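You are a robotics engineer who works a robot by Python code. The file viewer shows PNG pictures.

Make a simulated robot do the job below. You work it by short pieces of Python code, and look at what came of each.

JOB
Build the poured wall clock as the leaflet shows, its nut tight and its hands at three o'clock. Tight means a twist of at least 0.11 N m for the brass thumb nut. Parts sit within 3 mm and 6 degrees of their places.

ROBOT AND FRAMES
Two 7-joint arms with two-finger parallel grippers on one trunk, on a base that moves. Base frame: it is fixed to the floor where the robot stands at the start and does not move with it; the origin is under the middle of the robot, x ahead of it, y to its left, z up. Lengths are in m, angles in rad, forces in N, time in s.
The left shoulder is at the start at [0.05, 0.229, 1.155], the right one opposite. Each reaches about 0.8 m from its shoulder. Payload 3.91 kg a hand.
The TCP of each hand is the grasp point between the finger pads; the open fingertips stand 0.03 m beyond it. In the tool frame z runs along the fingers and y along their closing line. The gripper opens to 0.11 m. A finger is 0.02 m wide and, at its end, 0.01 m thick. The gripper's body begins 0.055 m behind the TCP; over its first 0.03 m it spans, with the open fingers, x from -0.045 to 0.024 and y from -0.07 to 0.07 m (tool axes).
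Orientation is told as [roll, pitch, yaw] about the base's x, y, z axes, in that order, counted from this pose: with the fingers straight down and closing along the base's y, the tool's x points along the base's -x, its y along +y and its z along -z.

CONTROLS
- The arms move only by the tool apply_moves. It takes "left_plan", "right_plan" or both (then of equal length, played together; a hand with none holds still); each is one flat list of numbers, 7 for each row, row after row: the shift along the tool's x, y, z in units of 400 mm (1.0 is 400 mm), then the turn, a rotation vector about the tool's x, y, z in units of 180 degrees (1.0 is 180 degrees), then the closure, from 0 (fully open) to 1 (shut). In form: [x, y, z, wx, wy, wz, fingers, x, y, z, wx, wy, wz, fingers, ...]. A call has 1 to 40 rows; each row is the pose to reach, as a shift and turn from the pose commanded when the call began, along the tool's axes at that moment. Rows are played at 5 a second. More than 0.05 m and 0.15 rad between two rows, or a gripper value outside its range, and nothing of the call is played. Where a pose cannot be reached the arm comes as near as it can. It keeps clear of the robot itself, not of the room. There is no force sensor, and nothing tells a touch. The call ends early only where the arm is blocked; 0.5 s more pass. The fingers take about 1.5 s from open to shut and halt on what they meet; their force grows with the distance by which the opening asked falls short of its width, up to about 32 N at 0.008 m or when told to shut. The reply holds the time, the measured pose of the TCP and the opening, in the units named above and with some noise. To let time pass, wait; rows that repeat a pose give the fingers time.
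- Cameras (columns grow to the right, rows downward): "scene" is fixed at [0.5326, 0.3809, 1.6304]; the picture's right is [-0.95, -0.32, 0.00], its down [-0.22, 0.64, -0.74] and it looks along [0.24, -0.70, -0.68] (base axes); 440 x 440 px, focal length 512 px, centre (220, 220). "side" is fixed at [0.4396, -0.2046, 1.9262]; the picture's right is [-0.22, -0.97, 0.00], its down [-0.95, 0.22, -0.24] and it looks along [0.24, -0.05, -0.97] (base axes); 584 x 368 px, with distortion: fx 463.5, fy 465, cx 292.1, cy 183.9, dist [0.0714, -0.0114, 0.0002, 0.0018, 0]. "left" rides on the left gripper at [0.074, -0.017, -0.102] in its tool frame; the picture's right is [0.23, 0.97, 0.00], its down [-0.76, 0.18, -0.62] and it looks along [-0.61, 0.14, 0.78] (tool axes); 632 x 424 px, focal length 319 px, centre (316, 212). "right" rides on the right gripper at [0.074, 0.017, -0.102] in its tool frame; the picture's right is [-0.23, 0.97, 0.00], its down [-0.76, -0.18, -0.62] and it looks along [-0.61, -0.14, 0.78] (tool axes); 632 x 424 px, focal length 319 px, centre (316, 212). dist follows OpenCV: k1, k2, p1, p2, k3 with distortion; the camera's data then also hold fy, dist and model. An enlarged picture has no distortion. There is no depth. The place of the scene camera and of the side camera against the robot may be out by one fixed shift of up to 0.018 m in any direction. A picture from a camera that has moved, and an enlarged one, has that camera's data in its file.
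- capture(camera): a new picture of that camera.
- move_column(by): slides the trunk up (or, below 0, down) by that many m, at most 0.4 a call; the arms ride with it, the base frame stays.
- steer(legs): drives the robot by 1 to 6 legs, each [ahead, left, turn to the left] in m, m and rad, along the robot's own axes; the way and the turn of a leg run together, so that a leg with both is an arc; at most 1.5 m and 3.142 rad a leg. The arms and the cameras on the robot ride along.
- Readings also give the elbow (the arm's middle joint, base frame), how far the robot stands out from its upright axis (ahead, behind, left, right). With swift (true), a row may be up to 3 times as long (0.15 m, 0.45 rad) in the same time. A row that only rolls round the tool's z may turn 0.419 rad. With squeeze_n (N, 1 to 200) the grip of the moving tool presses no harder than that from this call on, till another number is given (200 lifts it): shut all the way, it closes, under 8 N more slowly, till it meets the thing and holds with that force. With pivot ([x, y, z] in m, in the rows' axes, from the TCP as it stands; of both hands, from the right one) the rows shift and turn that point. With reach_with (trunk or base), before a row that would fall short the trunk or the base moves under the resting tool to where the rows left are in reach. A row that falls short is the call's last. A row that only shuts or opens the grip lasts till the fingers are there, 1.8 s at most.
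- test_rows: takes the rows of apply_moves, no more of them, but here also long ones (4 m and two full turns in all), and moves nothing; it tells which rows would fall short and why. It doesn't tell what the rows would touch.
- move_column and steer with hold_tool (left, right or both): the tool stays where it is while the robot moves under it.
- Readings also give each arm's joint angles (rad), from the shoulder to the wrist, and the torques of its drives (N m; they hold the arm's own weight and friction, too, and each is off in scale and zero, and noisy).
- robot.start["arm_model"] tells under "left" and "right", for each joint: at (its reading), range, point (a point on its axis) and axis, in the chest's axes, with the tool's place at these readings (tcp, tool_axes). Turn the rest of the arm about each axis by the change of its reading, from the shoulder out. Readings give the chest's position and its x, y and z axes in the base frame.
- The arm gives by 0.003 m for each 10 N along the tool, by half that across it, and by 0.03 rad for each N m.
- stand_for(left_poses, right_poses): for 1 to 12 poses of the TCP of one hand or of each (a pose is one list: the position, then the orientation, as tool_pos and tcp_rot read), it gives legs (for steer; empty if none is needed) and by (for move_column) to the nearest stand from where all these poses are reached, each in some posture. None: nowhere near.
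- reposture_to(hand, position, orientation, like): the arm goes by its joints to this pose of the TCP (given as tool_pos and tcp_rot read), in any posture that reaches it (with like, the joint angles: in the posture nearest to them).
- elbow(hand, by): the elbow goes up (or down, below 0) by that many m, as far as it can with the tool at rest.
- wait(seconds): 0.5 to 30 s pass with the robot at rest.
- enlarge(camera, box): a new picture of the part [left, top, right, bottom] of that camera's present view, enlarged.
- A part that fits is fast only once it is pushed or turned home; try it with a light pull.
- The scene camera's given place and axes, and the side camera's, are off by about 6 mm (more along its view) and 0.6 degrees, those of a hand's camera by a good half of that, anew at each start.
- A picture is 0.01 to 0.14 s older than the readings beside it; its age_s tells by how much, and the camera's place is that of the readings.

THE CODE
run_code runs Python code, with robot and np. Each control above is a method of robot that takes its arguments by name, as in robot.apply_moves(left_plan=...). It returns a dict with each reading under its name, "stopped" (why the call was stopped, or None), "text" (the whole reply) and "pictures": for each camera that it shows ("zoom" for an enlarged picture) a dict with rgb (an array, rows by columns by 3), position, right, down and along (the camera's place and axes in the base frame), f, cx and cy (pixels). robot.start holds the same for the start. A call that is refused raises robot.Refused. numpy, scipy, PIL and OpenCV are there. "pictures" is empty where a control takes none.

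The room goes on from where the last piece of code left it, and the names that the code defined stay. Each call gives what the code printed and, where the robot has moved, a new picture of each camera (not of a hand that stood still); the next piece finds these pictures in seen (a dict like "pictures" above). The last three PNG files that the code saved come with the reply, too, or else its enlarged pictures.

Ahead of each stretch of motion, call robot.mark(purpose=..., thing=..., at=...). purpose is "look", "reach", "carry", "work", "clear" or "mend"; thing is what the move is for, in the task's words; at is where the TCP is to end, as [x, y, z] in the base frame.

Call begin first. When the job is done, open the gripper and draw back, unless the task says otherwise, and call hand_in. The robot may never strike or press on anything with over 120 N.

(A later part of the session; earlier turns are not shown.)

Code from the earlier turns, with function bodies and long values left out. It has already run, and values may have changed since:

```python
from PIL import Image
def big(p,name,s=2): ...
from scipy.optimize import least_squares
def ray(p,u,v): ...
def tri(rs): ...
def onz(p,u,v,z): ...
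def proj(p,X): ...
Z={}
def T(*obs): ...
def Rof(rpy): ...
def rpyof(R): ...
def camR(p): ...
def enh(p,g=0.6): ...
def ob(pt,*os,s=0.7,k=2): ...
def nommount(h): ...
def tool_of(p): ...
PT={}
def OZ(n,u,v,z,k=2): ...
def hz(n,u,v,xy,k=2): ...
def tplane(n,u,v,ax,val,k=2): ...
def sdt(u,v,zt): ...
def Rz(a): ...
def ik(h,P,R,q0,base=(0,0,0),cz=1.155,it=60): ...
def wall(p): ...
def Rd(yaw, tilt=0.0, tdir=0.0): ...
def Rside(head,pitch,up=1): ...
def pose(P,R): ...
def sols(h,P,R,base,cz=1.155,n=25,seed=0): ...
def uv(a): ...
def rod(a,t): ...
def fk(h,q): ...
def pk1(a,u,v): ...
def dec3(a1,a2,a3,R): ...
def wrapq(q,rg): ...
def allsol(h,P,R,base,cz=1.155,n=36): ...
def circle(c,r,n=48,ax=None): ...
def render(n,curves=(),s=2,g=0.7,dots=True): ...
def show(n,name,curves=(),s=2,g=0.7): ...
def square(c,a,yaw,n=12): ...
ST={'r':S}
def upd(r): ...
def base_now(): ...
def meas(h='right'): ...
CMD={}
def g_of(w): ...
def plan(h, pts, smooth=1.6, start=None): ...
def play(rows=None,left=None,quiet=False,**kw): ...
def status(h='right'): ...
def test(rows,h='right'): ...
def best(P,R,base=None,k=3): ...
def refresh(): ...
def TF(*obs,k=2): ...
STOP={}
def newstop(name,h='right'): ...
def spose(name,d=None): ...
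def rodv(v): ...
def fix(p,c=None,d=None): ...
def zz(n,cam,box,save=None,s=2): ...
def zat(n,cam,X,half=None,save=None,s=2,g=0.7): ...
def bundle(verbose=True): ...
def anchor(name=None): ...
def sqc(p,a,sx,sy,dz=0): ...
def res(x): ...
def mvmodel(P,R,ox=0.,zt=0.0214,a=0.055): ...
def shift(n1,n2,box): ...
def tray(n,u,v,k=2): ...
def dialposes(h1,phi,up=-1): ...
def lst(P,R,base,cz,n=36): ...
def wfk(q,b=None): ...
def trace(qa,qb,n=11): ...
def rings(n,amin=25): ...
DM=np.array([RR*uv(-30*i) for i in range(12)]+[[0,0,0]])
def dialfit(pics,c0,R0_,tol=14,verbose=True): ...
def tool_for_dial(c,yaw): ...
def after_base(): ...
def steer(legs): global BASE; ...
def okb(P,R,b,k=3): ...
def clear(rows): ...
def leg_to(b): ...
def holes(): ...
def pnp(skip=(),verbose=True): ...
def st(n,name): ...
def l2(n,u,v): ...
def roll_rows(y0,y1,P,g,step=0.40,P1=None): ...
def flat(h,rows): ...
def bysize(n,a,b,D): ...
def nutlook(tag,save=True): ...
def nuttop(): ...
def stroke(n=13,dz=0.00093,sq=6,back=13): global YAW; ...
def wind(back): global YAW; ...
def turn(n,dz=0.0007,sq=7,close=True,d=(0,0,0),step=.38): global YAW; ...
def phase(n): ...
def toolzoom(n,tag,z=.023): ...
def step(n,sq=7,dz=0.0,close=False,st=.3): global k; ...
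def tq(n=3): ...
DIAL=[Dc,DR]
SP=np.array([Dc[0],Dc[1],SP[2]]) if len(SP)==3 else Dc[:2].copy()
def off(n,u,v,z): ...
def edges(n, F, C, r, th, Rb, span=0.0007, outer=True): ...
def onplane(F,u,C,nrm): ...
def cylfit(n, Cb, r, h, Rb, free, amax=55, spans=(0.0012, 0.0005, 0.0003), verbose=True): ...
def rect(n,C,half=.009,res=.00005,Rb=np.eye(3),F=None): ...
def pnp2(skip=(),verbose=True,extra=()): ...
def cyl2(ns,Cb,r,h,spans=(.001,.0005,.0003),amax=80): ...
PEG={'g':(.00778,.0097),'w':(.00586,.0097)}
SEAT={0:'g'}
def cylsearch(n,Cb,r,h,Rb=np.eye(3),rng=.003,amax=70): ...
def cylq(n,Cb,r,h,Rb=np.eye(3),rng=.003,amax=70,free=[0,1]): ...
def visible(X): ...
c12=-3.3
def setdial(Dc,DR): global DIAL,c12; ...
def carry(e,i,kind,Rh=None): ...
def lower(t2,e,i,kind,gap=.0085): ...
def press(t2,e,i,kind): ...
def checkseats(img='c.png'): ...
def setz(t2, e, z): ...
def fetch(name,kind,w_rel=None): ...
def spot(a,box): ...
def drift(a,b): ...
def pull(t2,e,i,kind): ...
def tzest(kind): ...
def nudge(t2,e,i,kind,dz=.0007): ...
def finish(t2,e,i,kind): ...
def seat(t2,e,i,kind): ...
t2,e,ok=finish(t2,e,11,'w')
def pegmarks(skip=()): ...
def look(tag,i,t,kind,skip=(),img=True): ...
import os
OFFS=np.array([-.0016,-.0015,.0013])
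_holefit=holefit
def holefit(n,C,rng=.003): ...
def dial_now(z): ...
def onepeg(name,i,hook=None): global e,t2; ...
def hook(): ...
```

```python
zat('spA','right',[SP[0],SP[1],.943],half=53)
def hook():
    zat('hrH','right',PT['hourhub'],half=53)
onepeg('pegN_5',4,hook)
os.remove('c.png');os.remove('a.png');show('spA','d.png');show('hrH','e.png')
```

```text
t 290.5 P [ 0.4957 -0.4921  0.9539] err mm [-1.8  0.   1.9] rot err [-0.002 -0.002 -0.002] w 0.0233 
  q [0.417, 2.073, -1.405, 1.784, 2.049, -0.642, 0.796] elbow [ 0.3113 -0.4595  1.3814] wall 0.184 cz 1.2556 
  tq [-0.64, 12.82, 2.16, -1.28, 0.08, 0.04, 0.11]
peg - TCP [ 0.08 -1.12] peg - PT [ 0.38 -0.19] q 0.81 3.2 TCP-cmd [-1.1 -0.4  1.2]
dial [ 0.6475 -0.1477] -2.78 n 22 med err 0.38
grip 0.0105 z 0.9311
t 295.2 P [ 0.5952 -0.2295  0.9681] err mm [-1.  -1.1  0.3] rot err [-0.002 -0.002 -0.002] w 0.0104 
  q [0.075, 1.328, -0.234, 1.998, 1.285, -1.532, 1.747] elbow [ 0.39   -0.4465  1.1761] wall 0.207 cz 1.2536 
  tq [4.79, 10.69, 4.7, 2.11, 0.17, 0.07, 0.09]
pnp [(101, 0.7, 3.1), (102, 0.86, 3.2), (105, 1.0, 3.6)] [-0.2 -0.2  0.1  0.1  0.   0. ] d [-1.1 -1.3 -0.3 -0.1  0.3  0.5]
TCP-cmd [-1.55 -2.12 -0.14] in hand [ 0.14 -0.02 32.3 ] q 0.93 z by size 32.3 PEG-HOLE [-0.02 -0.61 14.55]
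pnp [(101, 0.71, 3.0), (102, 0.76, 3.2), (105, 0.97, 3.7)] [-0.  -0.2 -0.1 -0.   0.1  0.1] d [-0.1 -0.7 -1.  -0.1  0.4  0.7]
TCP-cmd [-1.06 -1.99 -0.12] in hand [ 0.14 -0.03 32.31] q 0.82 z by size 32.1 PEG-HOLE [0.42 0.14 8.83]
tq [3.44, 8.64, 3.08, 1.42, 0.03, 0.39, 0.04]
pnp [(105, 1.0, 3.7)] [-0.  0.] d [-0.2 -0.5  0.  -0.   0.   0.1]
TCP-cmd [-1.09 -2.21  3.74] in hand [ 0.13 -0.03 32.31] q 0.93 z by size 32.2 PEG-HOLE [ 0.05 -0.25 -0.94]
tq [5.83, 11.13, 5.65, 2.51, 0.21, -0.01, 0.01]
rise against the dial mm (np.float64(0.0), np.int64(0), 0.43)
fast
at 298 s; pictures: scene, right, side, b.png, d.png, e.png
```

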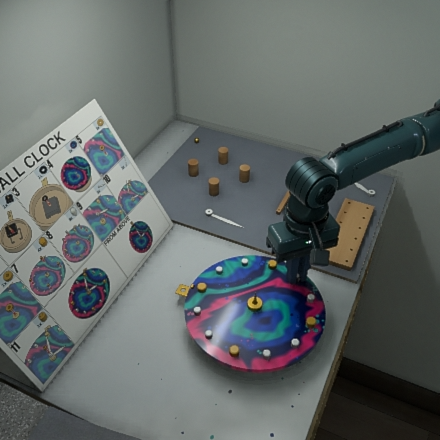

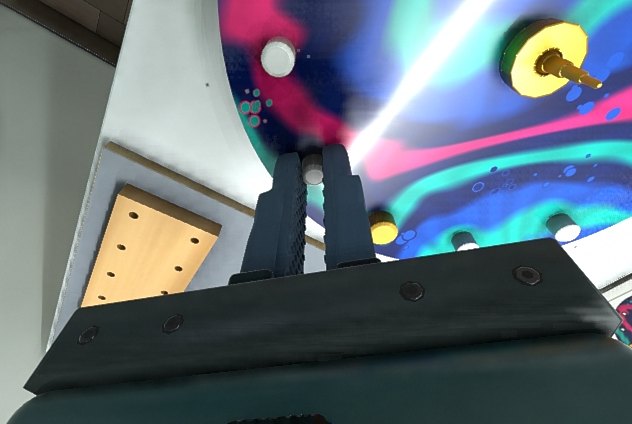

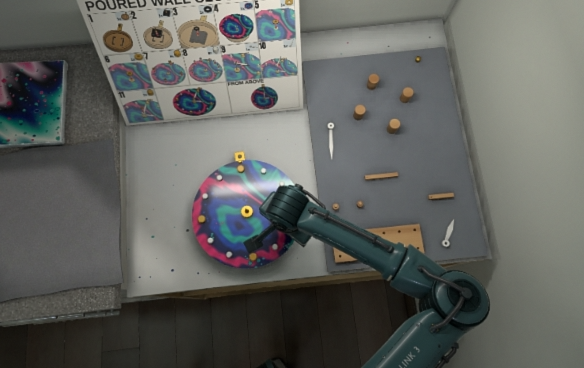

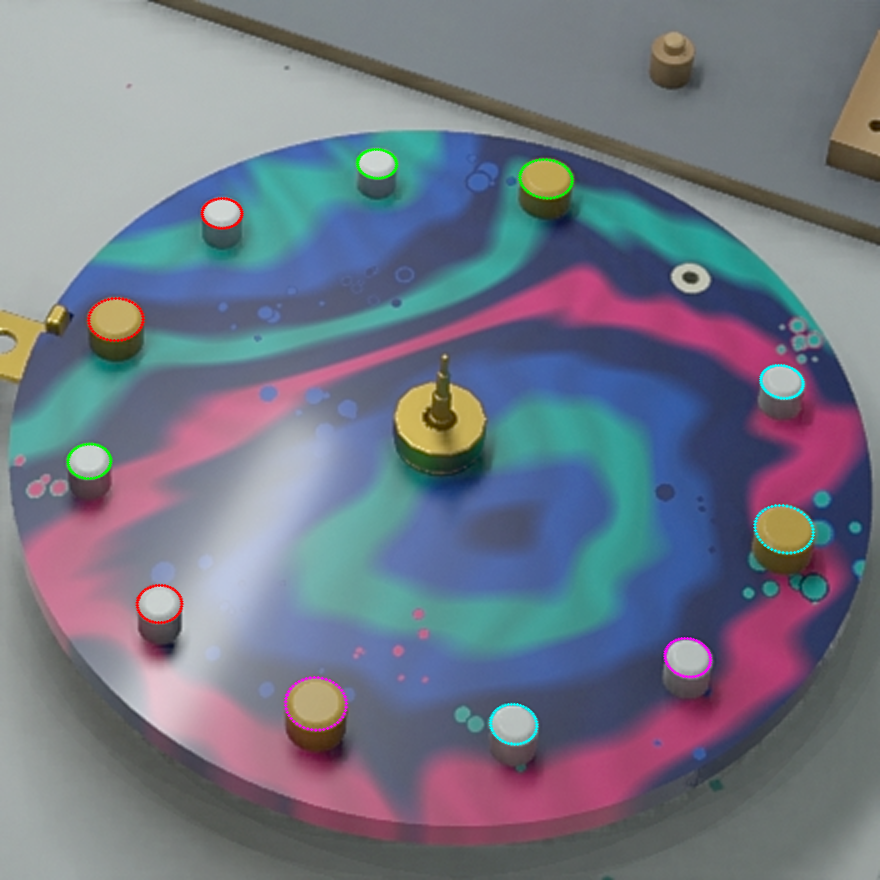

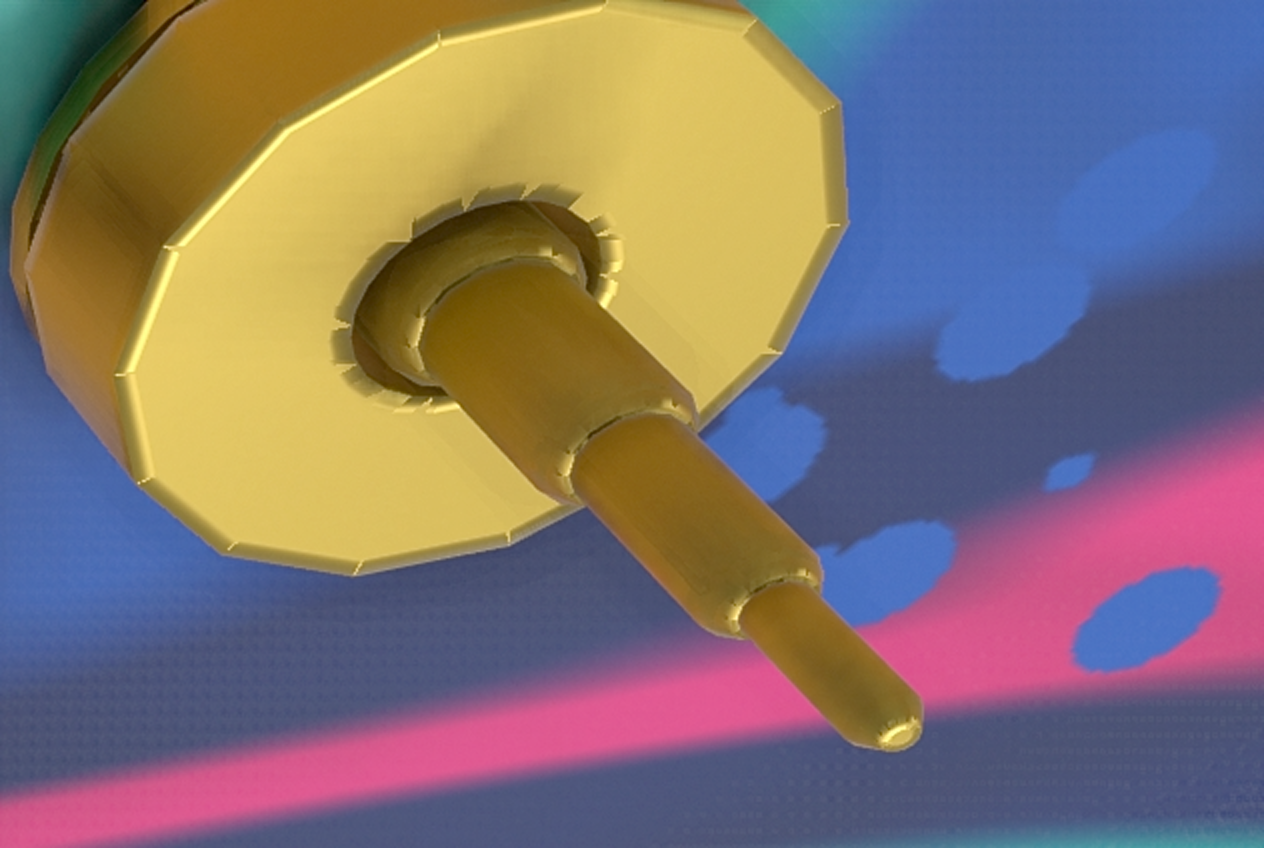

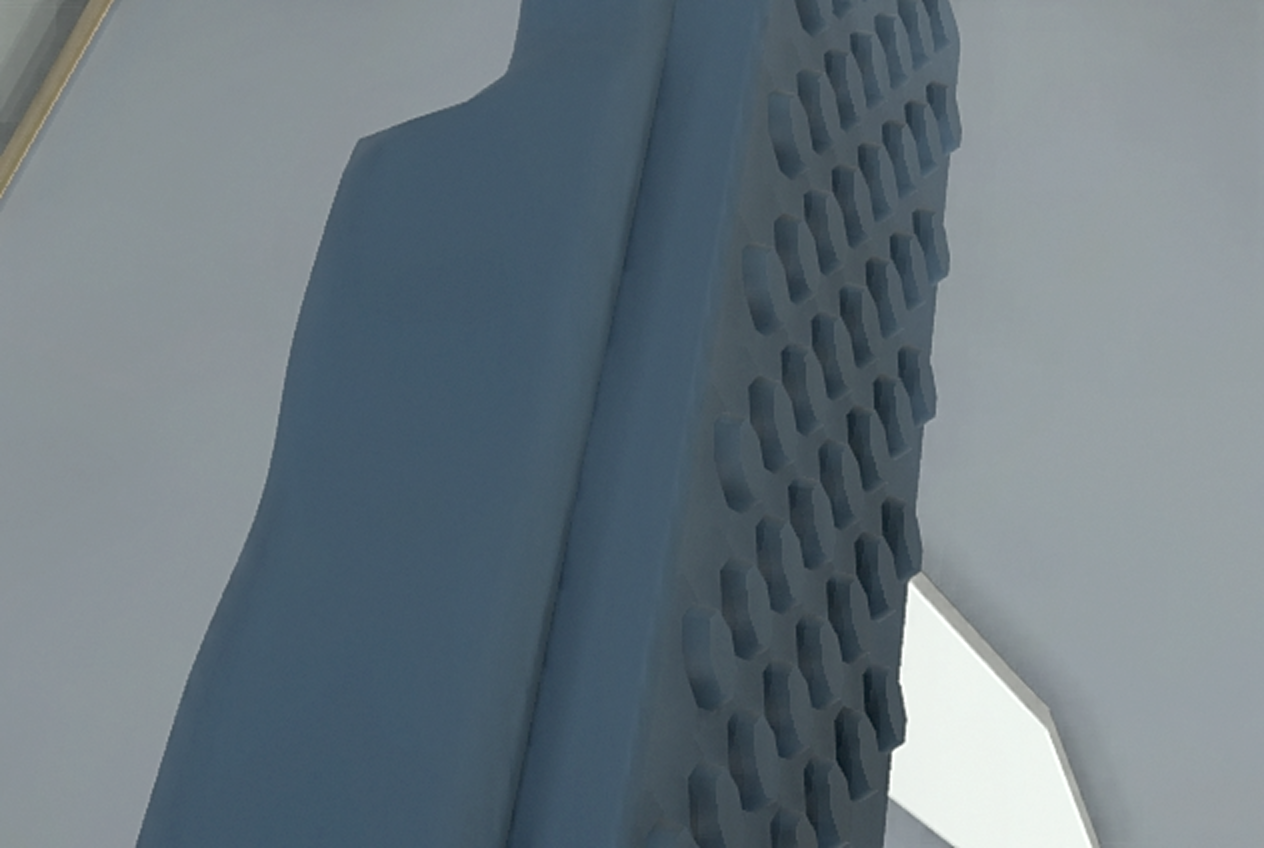

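```python
zat('hrS','scene',(PT['hourhub']+PT['hourtip'])/2,half=37)
def crop(n,X,hw=130,hh=100,s=3):
    u=proj(fix(Z[n]),X);a=Image.fromarray(render(n,(),1,.8));return a.crop((int(u[0])-hw,int(u[1])-hh,int(u[0])+hw,int(u[1])+hh)).resize((2*hw*s,2*hh*s),Image.LANCZOS),(int(u[0])-hw,int(u[1])-hh)
hm=(PT['hourhub']+PT['hourtip'])/2;mm=(PT['minhub']+PT['mintip'])/2
im=Image.new('RGB',(1400,1040))
for k_,(n,X) in enumerate((('hrD',hm),('hrS',hm),('mnD',mm),('mnS',mm))):
    c,o=crop(n,X,175,130,2);im.paste(c,(700*(k_%2),520*(k_//2)));print(n,o)
im.save('a.png')
zat('spB','right',[SP[0],SP[1],.943],half=70,save='b.png')
F=fix(Z['spA']);o,d=ray(F,899/2,737/2)
print('tip',OZ('spA',899,737,.9588),SP,DIAL[0])
```

```text
hrD (123, 56)
hrS (47, 90)
mnD (118, 54)
mnS (46, 88)
tip [ 0.648  -0.1484  0.9588] [ 0.6475 -0.1477  0.9585] [ 0.6475 -0.1477  0.9208]
at 298 s; pictures: a.png, b.png
```

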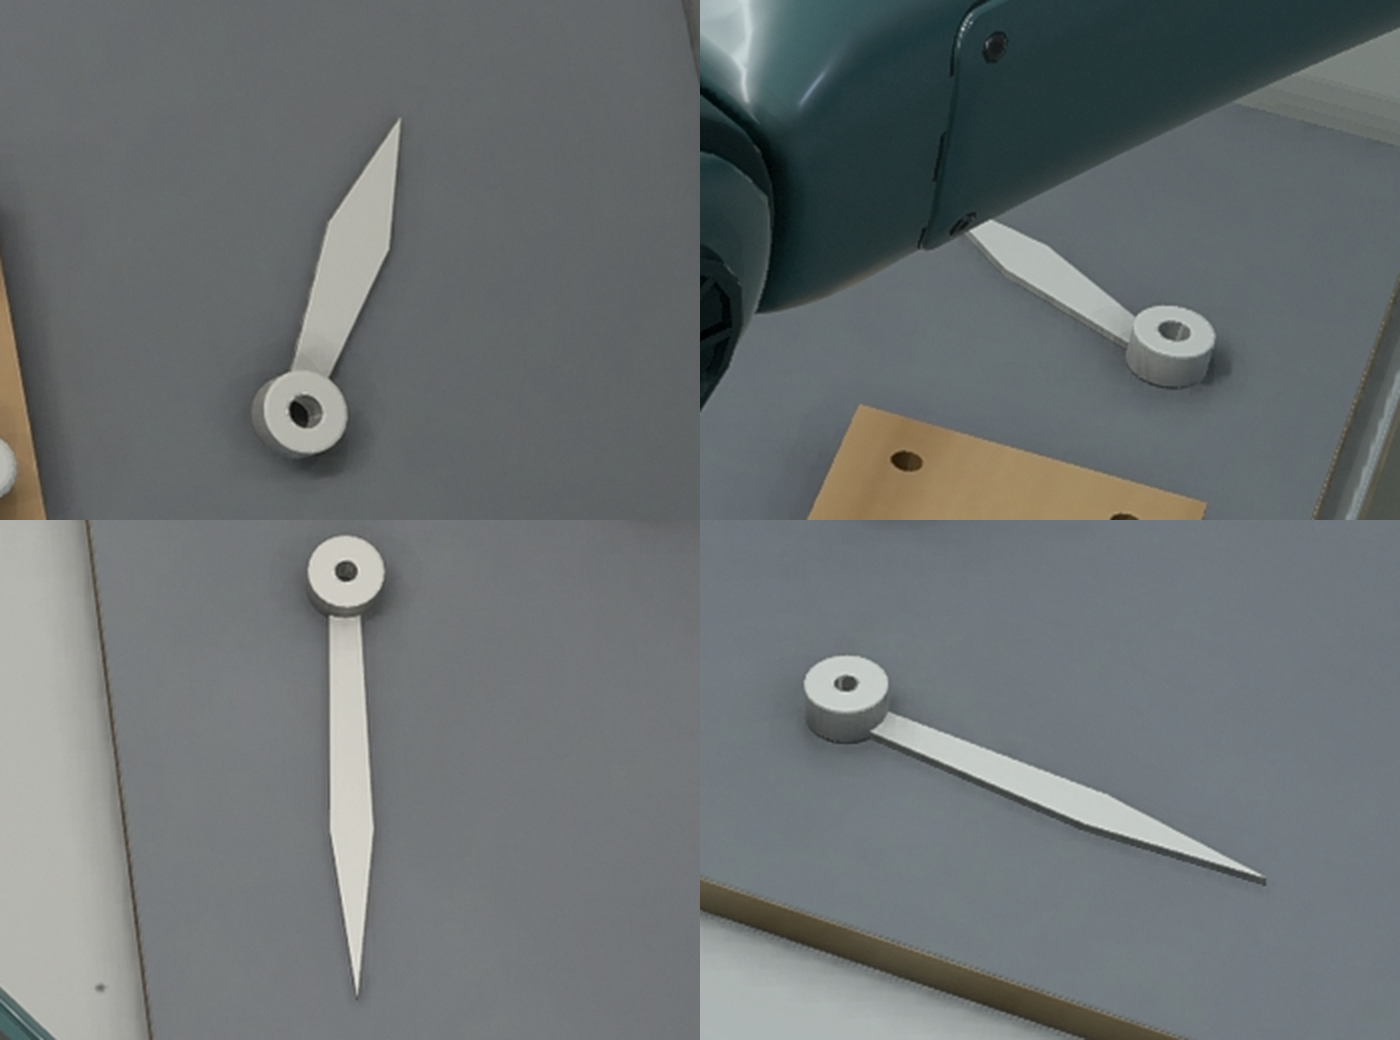

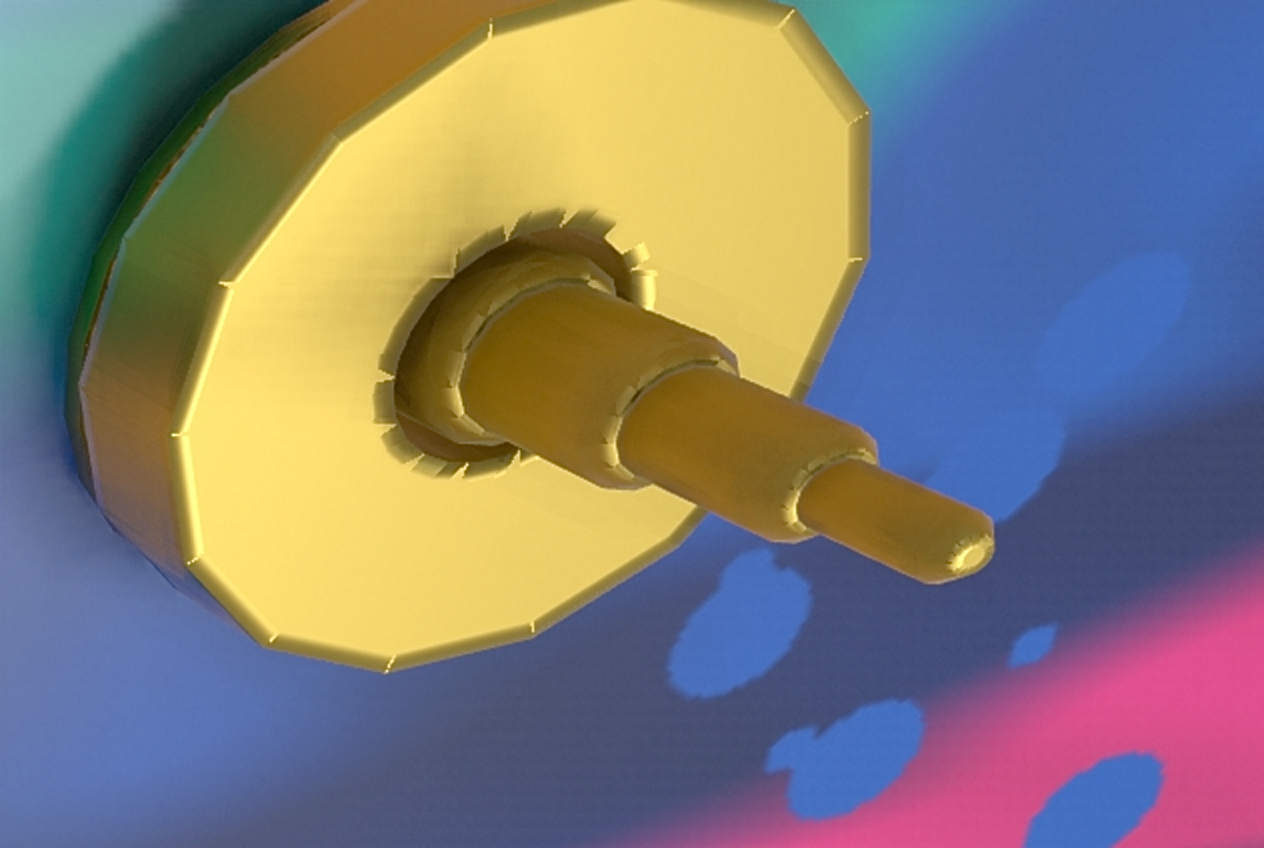

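```python
xh,a,b=cyl2(['hrD','hrS'],np.array([*PT['hourhub'][:2],.8884]),.0075,.0075);print('hour',xh,a,b)
xm,a,b=cyl2(['mnD','mnS'],np.array([*PT['minhub'][:2],.8884]),.007,.0078);print('min',xm,a,b)
th=OZ('hrD',401+2*123,118+2*56,.8895);tm=TF(('mnD',357+2*118,997-520+2*54),('mnS',1266-700+2*46,880-520+2*88))
print(th,tm)
aH=np.degrees(np.arctan2(*(th-xh[:3])[[1,0]]));aM=np.degrees(np.arctan2(*(tm[0]-xm[:3])[[1,0]]));print(aH,np.linalg.norm((th-xh[:3])[:2]),aM,np.linalg.norm((tm[0]-xm[:3])[:2]))
print('cap',cyl2(['cpD','cpS'],np.array([*PT['cap'][:2],.8884]),.0059,.0095))
# spindle: axis from the nut's top and the tip
P,R=pnp2(tuple(SEAT),extra=pegmarks())
nc=[(491,30),(340,138),(225,284),(180,435),(194,564),(272,641),(390,665),(535,629),(858,260),(862,117),(788,14)]
for zt_ in (.9305,.931,.9315,.932):
    X=np.array([OZ('spB',u,v,zt_) for u,v in nc])[:,:2];s=least_squares(lambda y:np.linalg.norm(X-y[:2],axis=1)-y[2],[*SP[:2],.0125]);print(zt_,s.x,hz('spB',972,555,s.x[:2]))
ax=least_squares(lambda y:np.linalg.norm(np.array([OZ('spB',u,v,.9312) for u,v in nc])[:,:2]-y[:2],axis=1)-y[2],[*SP[:2],.0125]).x[:2]
show('spB','a.png',[circle([*ax,.9312],.0125),circle([*ax,.9325],.00275),circle([*ax,.9417],.002),circle([*ax,.9505],.00125),circle([*ax,.9588],.0006)])
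```

```text
hour [ 0.4939 -0.5574  0.8884  0.0074  0.0072] 158 164
min [ 0.8134 -0.3762  0.8884  0.0074  0.0081] 158 164
[ 0.5423 -0.5924  0.8895] (array([ 0.7296, -0.359 ,  0.8897]), [0.0001, 0.0001])
-35.90215206674314 0.059703607370406905 168.39381964973649 0.08562424046088465
cap (array([ 0.935 , -0.6217,  0.8884,  0.0059,  0.0091]), 163, 164)
pnp [(105, 0.94, 3.7)] [-0.  0.] d [ 0.  -0.7  0.  -0.   0.   0.1]
0.9305 [ 0.6489 -0.1483  0.0127] [ 0.6489 -0.1481  0.9571]
0.931 [ 0.6485 -0.1484  0.0127] [ 0.6485 -0.1481  0.9575]
0.9315 [ 0.6482 -0.1484  0.0126] [ 0.6481 -0.1482  0.9579]
0.932 [ 0.6478 -0.1484  0.0126] [ 0.6478 -0.1482  0.9583]
at 298 s; pictures: a.png
```

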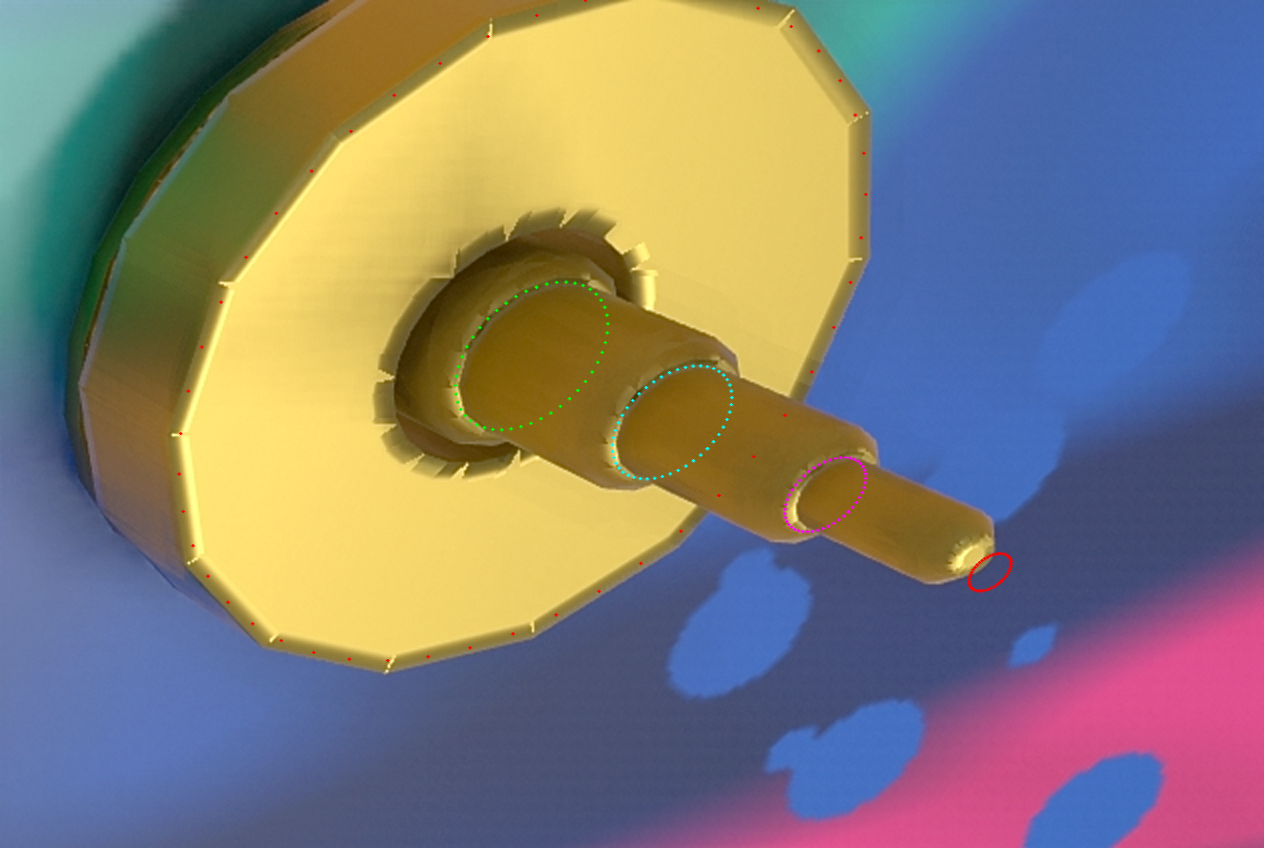

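```python
P0,R0_,_=CMD['right'];hub=xh[:3].copy();RHr=Rd(aH)
robot.mark(purpose='clear',thing='white peg',at=[float(P0[0]),float(P0[1]),0.974])
p=hub-np.array([-.002,-.0003,0]);d=p-P0;d[2]=0;u_=d/np.linalg.norm(d)
st0=(P0-[0,0,.0015],R0_,g_of(.023))
pts=[([P0[0],P0[1],.974],R0_,None,.014),(np.array([P0[0],P0[1],.988])+u_*.025,R0_,None,.03),(np.array([p[0],p[1],.975])-u_*.02,RHr,.027,.042),([p[0],p[1],.939],RHr,None,.018)]
rows=plan('right',pts,smooth=1.8,start=st0);clear(rows);test([st0]+rows)
play([st0],quiet=True)
robot.mark(purpose='reach',thing='hour hand',at=[float(hub[0]),float(hub[1]),0.920])
play(rows)
newstop('h0');P,R=spose('h0');zat('rp','right',hub+[.01,-.007,0],half=80)
C,q,sc=cylq('rp',hub,.0074,.0072,rng=.004);show('rp','a.png',[circle(C,.0074),circle(C+[0,0,.0072],.0074),np.linspace(C+[0,0,.0012],th+(C-hub),30)])
e=(C-P)[:2];print('hub - TCP',np.round(e*1e3,2),'hub - PT',np.round((C-hub)[:2]*1e3,2),q,sc,'TCP-cmd',np.round((P-CMD['right'][0])*1e3,1))
setdial(*dial_now(.9208));checkseats('b.png')
H=holes();zat('sdD','side',DIAL[0],half=100)
for i,kd in sorted(SEAT.items()):
    x,a,b=cyl2(['scD','sdD'],H[i],*PEG[kd],spans=(.0008,.0005));print(i,np.round((x[:3]-H[i])*1e3,1),'shoulder',round((x[2]+x[4]-.9208)*1e3,1),a,b)
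```

```text
lowest 0.909 wall 0.051 wrist z 1.129 wrist wall 0.109
every row is in reach
t 302.4 P [ 0.4922 -0.5591  0.9407] err mm [-3.7 -2.   1.7] rot err [-0.001 -0.006 -0.007] w 0.0262 
  q [0.536, 2.004, -1.559, 1.532, 2.213, -0.702, 0.264] elbow [ 0.3072 -0.4689  1.3476] wall 0.174 cz 1.2544 
  tq [-1.12, 12.88, 2.38, -1.97, 0.05, 0.06, 0.11]
hub - TCP [0.41 1.7 ] hub - PT [-0.36  0.09] 0.6914893617021277 3.01535208467456 TCP-cmd [-2.8 -1.9  1.4]
dial [ 0.6475 -0.1473] -2.95 n 24 med err 0.39
0 [-0.2  0.4  0.8] shoulder 10.3 119 164
1 [-0.1  0.1  0.3] shoulder 10.0 125 164
2 [-0.   0.2  0.7] shoulder 9.9 122 164
3 [-0.2  0.1  0.3] shoulder 10.3 103 164
4 [ 0.2  0.1 -0.1] shoulder 10.7 104 164
5 [ 0.1  0.4 -0.1] shoulder 10.7 102 164
6 [-0.   0.5  0.4] shoulder 10.9 100 164
7 [-0.2  0.6  0.5] shoulder 10.7 119 164
8 [-0.2  0.7 -0.5] shoulder 11.1 126 164
9 [-0.1  0.3 -0.7] shoulder 10.5 118 164
10 [ 0.3  0.3 -1.4] shoulder 10.6 121 164
11 [-0.1  0.3 -0.2] shoulder 10.2 109 164
at 302 s; pictures: scene, right, side, a.png, b.png
```

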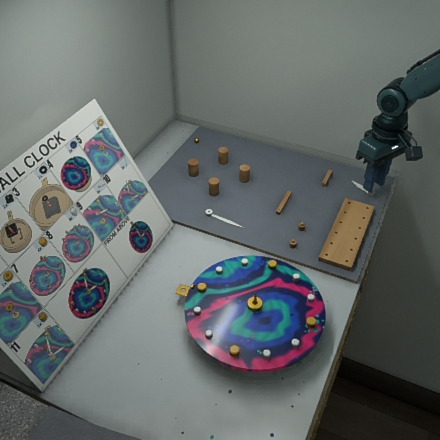

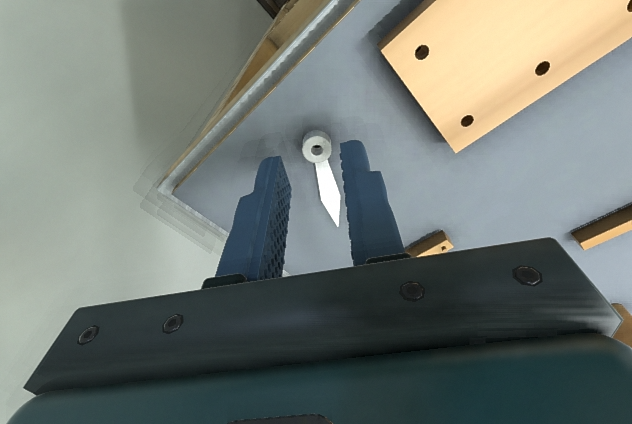

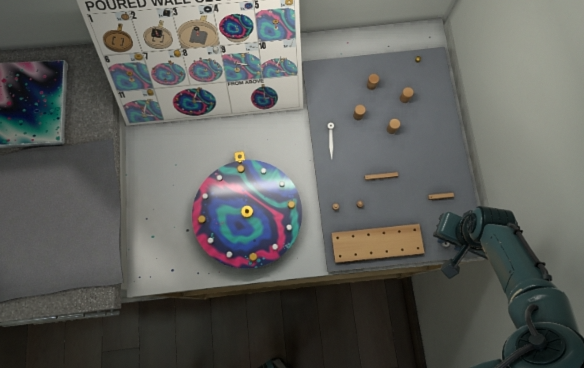

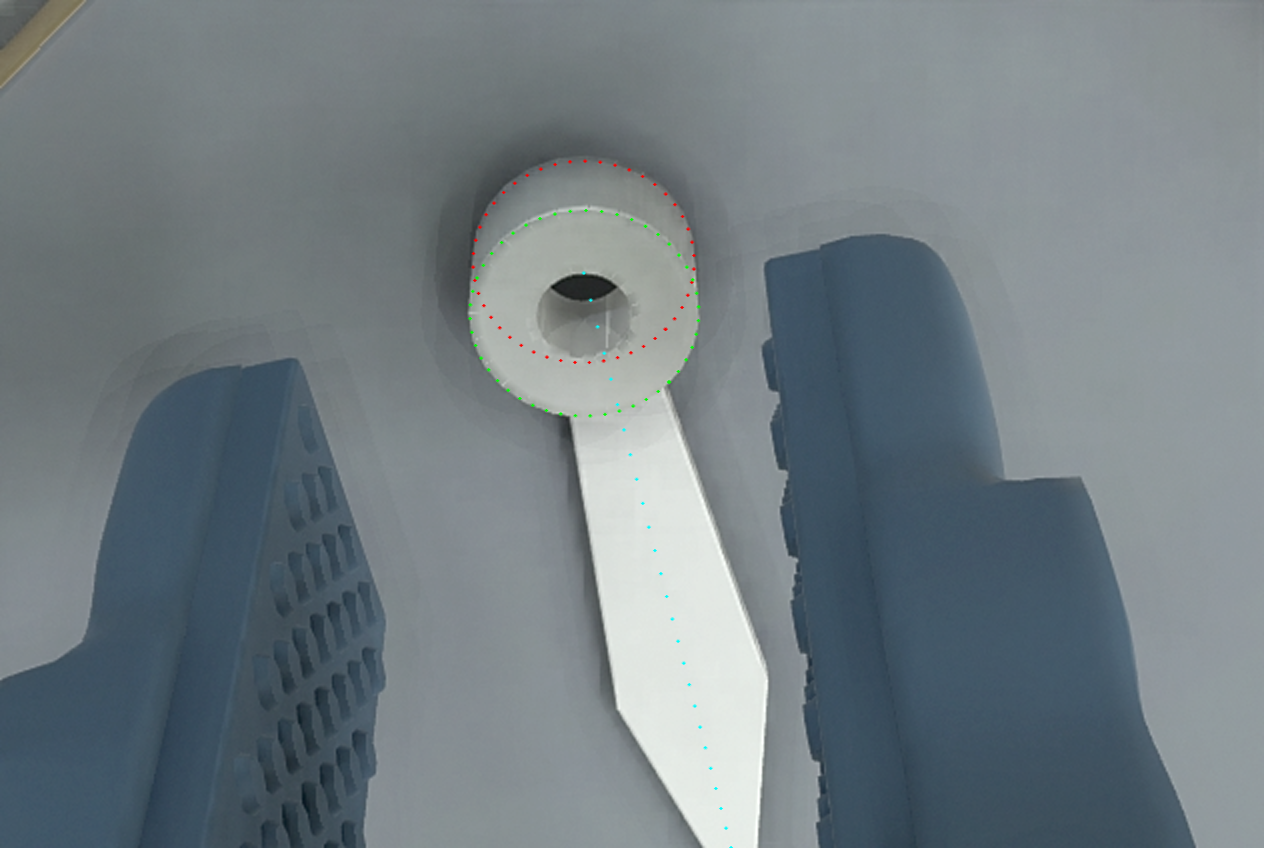

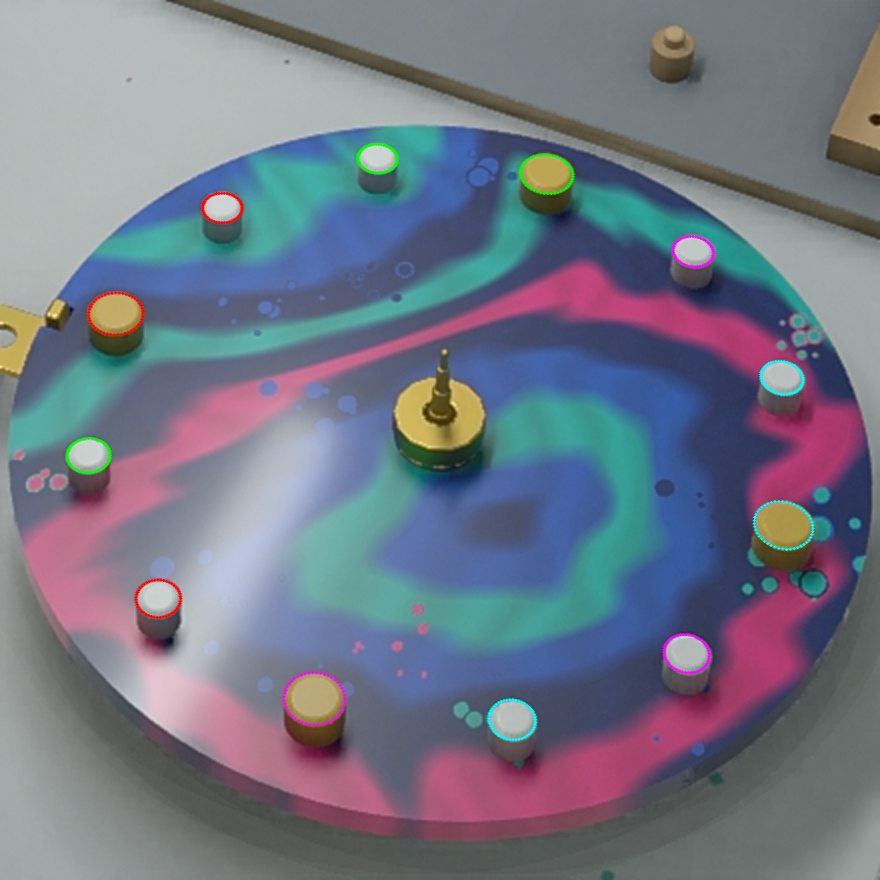

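```python
C,q,sc=cylq('rp',hub,.00745,.0078,rng=.002,free=[0,1,3,4]);print(cylq.x*1e3,q);PEG['h']=(float(cylq.x[3]),float(cylq.x[4]))
e=(C-P)[:2]
P0,R0_,_=CMD['right'];g=np.array([P0[0]+e[0],P0[1]+e[1],.9186])
rows=plan('right',[(g+[0,0,.010],R0_,None,.012),(g,R0_,None,.01)],smooth=1.);rows+=[(g,R0_,1.0)]
play(rows,squeeze_n=30)
newstop('h1');P,R=spose('h1');zat('rp','right',P+R@[-.01,0,.030],half=70,save='c.png')
if not .011<ST['r']['right_grip_width']<.016: raise RuntimeError('no hub')
tzh=P[2]-.8884;print('tz',tzh,[np.round((STOP['h1'][k_]-g)*1e3,1) for k_ in ('P1','P2')])
R3=Rd(c12-90);end=np.array([SP[0],SP[1]-.0004,.9585+.016+.0315])-OFFS
robot.mark(purpose='carry',thing='hour hand',at=[float(SP[0]),float(SP[1]),0.965])
d=end-g;d[2]=0;u_=d/np.linalg.norm(d)
a=g+u_*.03;a[2]=.985;b=end-u_*.015;b[2]=end[2]+.02
rows=plan('right',[(g+[0,0,.022],R0_,None,.014),(a,R0_,None,.03),(b,R3,None,.042),(end+[0,0,.011],R3,None,.016),(end,R3,None,.012)],smooth=1.8)
clear(rows);test(rows)
play(rows)
newstop('h2');P,R=pnp2(tuple(SEAT),extra=pegmarks());zat('rq','right',P+R@[-.006,0,.036],half=70)
show('rq','a.png',[circle([*SP[:2],.9318],.0127),circle([*SP[:2],.9585],.0006)])
```

```text
[-0.0766  0.0413  0.      7.388   7.8029] 0.8191489361702128
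t 303.8 P [ 0.4935 -0.5564  0.9214] err mm [-2.6 -1.2  2.8] rot err [-0.002 -0.005 -0.007] w 0.014 
  q [0.531, 1.957, -1.583, 1.517, 2.206, -0.66, 0.278] elbow [ 0.3155 -0.4746  1.3417] wall 0.17 cz 1.2544 
  tq [-0.65, 12.93, 2.05, -1.8, 0.13, 0.0, 0.09]
tz 0.032639935259980324 [array([-2.6, -1.2,  2.8]), array([-1.9, -2. ,  2.1])]
lowest 0.893 wall 0.053 wrist z 1.113 wrist wall 0.111
every row is in reach
t 307.6 P [ 0.6478 -0.1463  1.0074] err mm [-1.3 -0.1  2.7] rot err [-0.001  0.003 -0.007] w 0.0139 
  q [-0.817, 2.347, 0.269, 1.813, 2.03, -0.838, 2.525] elbow [ 0.491  -0.3107  1.3916] wall 0.353 cz 1.2542 
  tq [10.14, 5.86, 3.21, -1.99, 0.13, 0.01, 0.07]
pnp [(100, 0.73, 3.4), (106, 0.77, 3.7), (107, 0.86, 3.7), (101, 0.98, 3.4)] [ 0.1  0.4  0.4  0.2 -0.3 -0.1 -0.2 -0.7] d [-1.   0.5 -0.2  0.3  0.2  1. ]
at 308 s; pictures: scene, right, side, c.png, a.png
```

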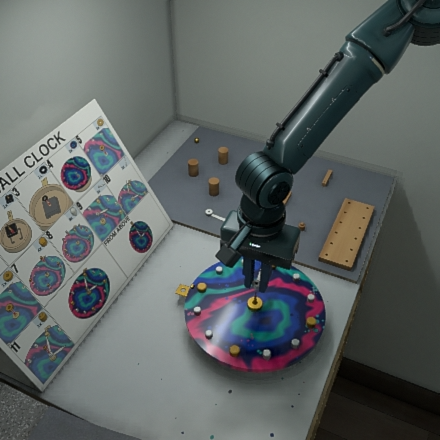

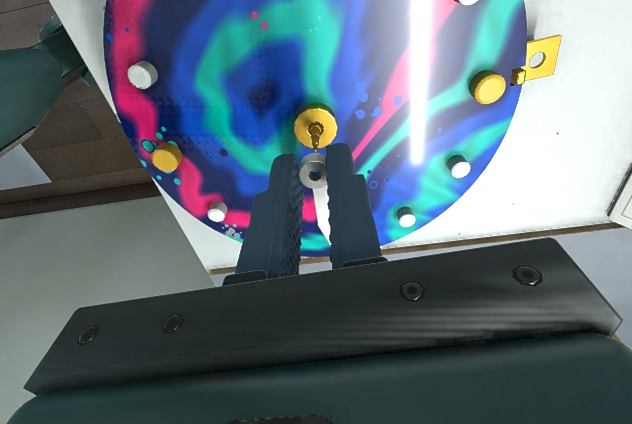

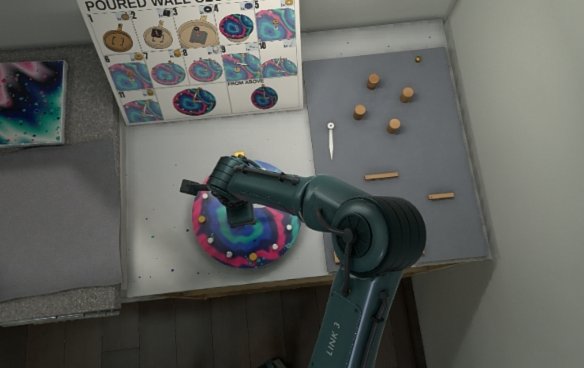

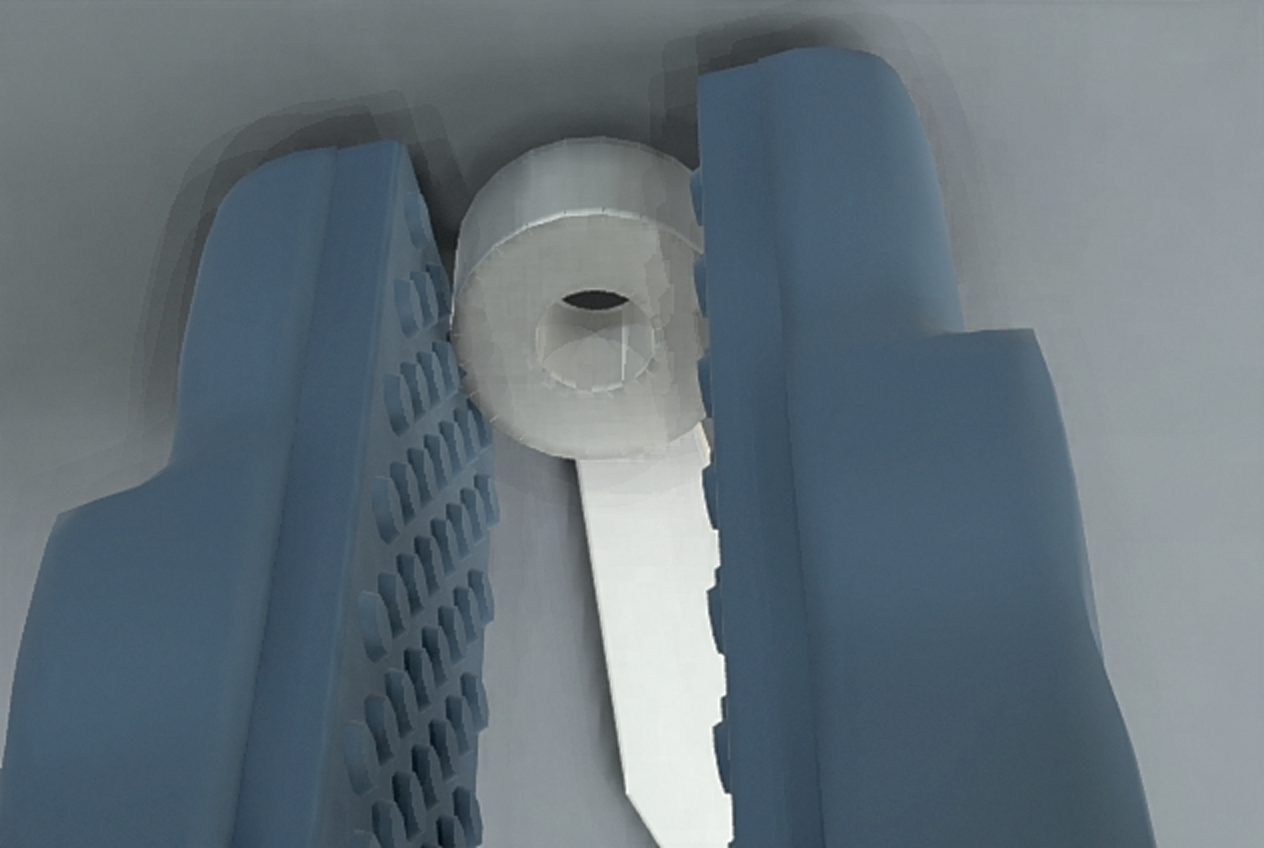

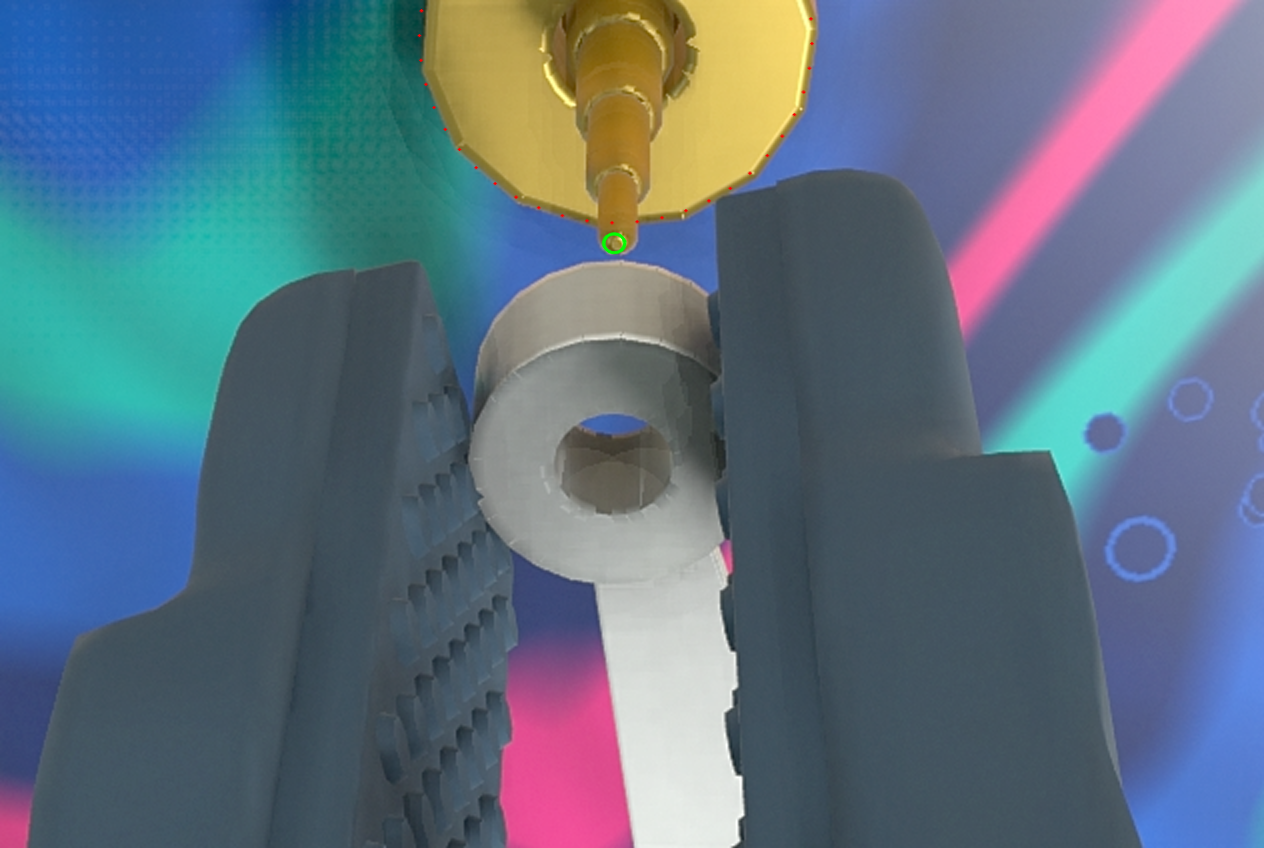

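```python
def hublook(tag,t,kind,first=False,half=70,aim=(-.006,0,.032)):
    if not first: newstop(tag);pnp2(tuple(SEAT),extra=pegmarks())
    P,R=spose(ST['stop']);zat('rq','right',P+R@np.array(aim),half=half);r,hh=PEG[kind];Ru=R@np.diag([1,-1,-1])
    C,q,sc=cylq('rq',P+R@t,r,hh,Ru,rng=.002 if first else .0006,amax=50)
    if not first and q<.6 and np.linalg.norm(C-P-R@t)>.0002: print('kept');C=P+R@t
    C2,_,_=cylq('rq',C,r,hh,Ru,rng=.0003,amax=50,free=[0,1,2]);t2=R.T@(C-P);e=C-np.array([SP[0],SP[1],0])
    print('TCP-cmd',np.round((P-CMD['right'][0])*1e3,2),'in hand',np.round(t2*1e3,2),'q',round(q,2),'z by size',round((R.T@(C2-P))[2]*1e3,1),'HUB-AXIS',np.round(e[:2]*1e3,2),'bottom z',round(e[2],4))
    show('rq','a.png',[circle(C,r),circle(C+Ru[:,2]*hh,r),circle([*SP[:2],.9318],.0127),circle([*SP[:2],.9585],.0006)])
    return t2,e
t2,e=hublook('h2',np.array([0,0,.0323]),'h',first=True)
# blade direction in the tool frame: its left edge in the pictures at the pick and now
def ang(n,pts,z):
    X=np.array([tplane(n,u,v,2,z) for u,v in pts]);d=X[-1]-X[0];return round(float(np.degrees(np.arctan2(d[1],-d[0]))),2)
zat('rb','right',P+R@[-.03,0,.031],half=53,save='b.png');print(ang('rp',[(578,462),(626,794)],.031))
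P0,R3,_=CMD['right'];dz=e[2]-.9538;P1=P0+[-e[0],-e[1],0]
play([(P1-[0,0,dz*s_],R3,1.0) for s_ in (.15,.4,.65,.85,1.)],quiet=True)
t2,e=hublook('h3',t2,'h')
```

```text
TCP-cmd [-1.54 -0.26  1.48] in hand [-1.04 -0.03 32.3 ] q 0.66 z by size 31.3 HUB-AXIS [-0.11 -0.25] bottom z 0.9739
-6.31
pnp [(100, 0.67, 3.3), (106, 0.79, 3.7), (107, 0.91, 3.7), (101, 0.93, 3.3)] [ 0.3  0.3  0.6  0.  -0.4  0.  -0.4 -0.5] d [-0.8 -0.8 -0.4  0.4  0.1  1.2]
TCP-cmd [-0.79 -1.45  0.35] in hand [-1.05 -0.05 32.3 ] q 0.66 z by size 31.5 HUB-AXIS [ 0.7  -1.25] bottom z 0.9527
at 309 s; pictures: scene, right, side, b.png, a.png
```

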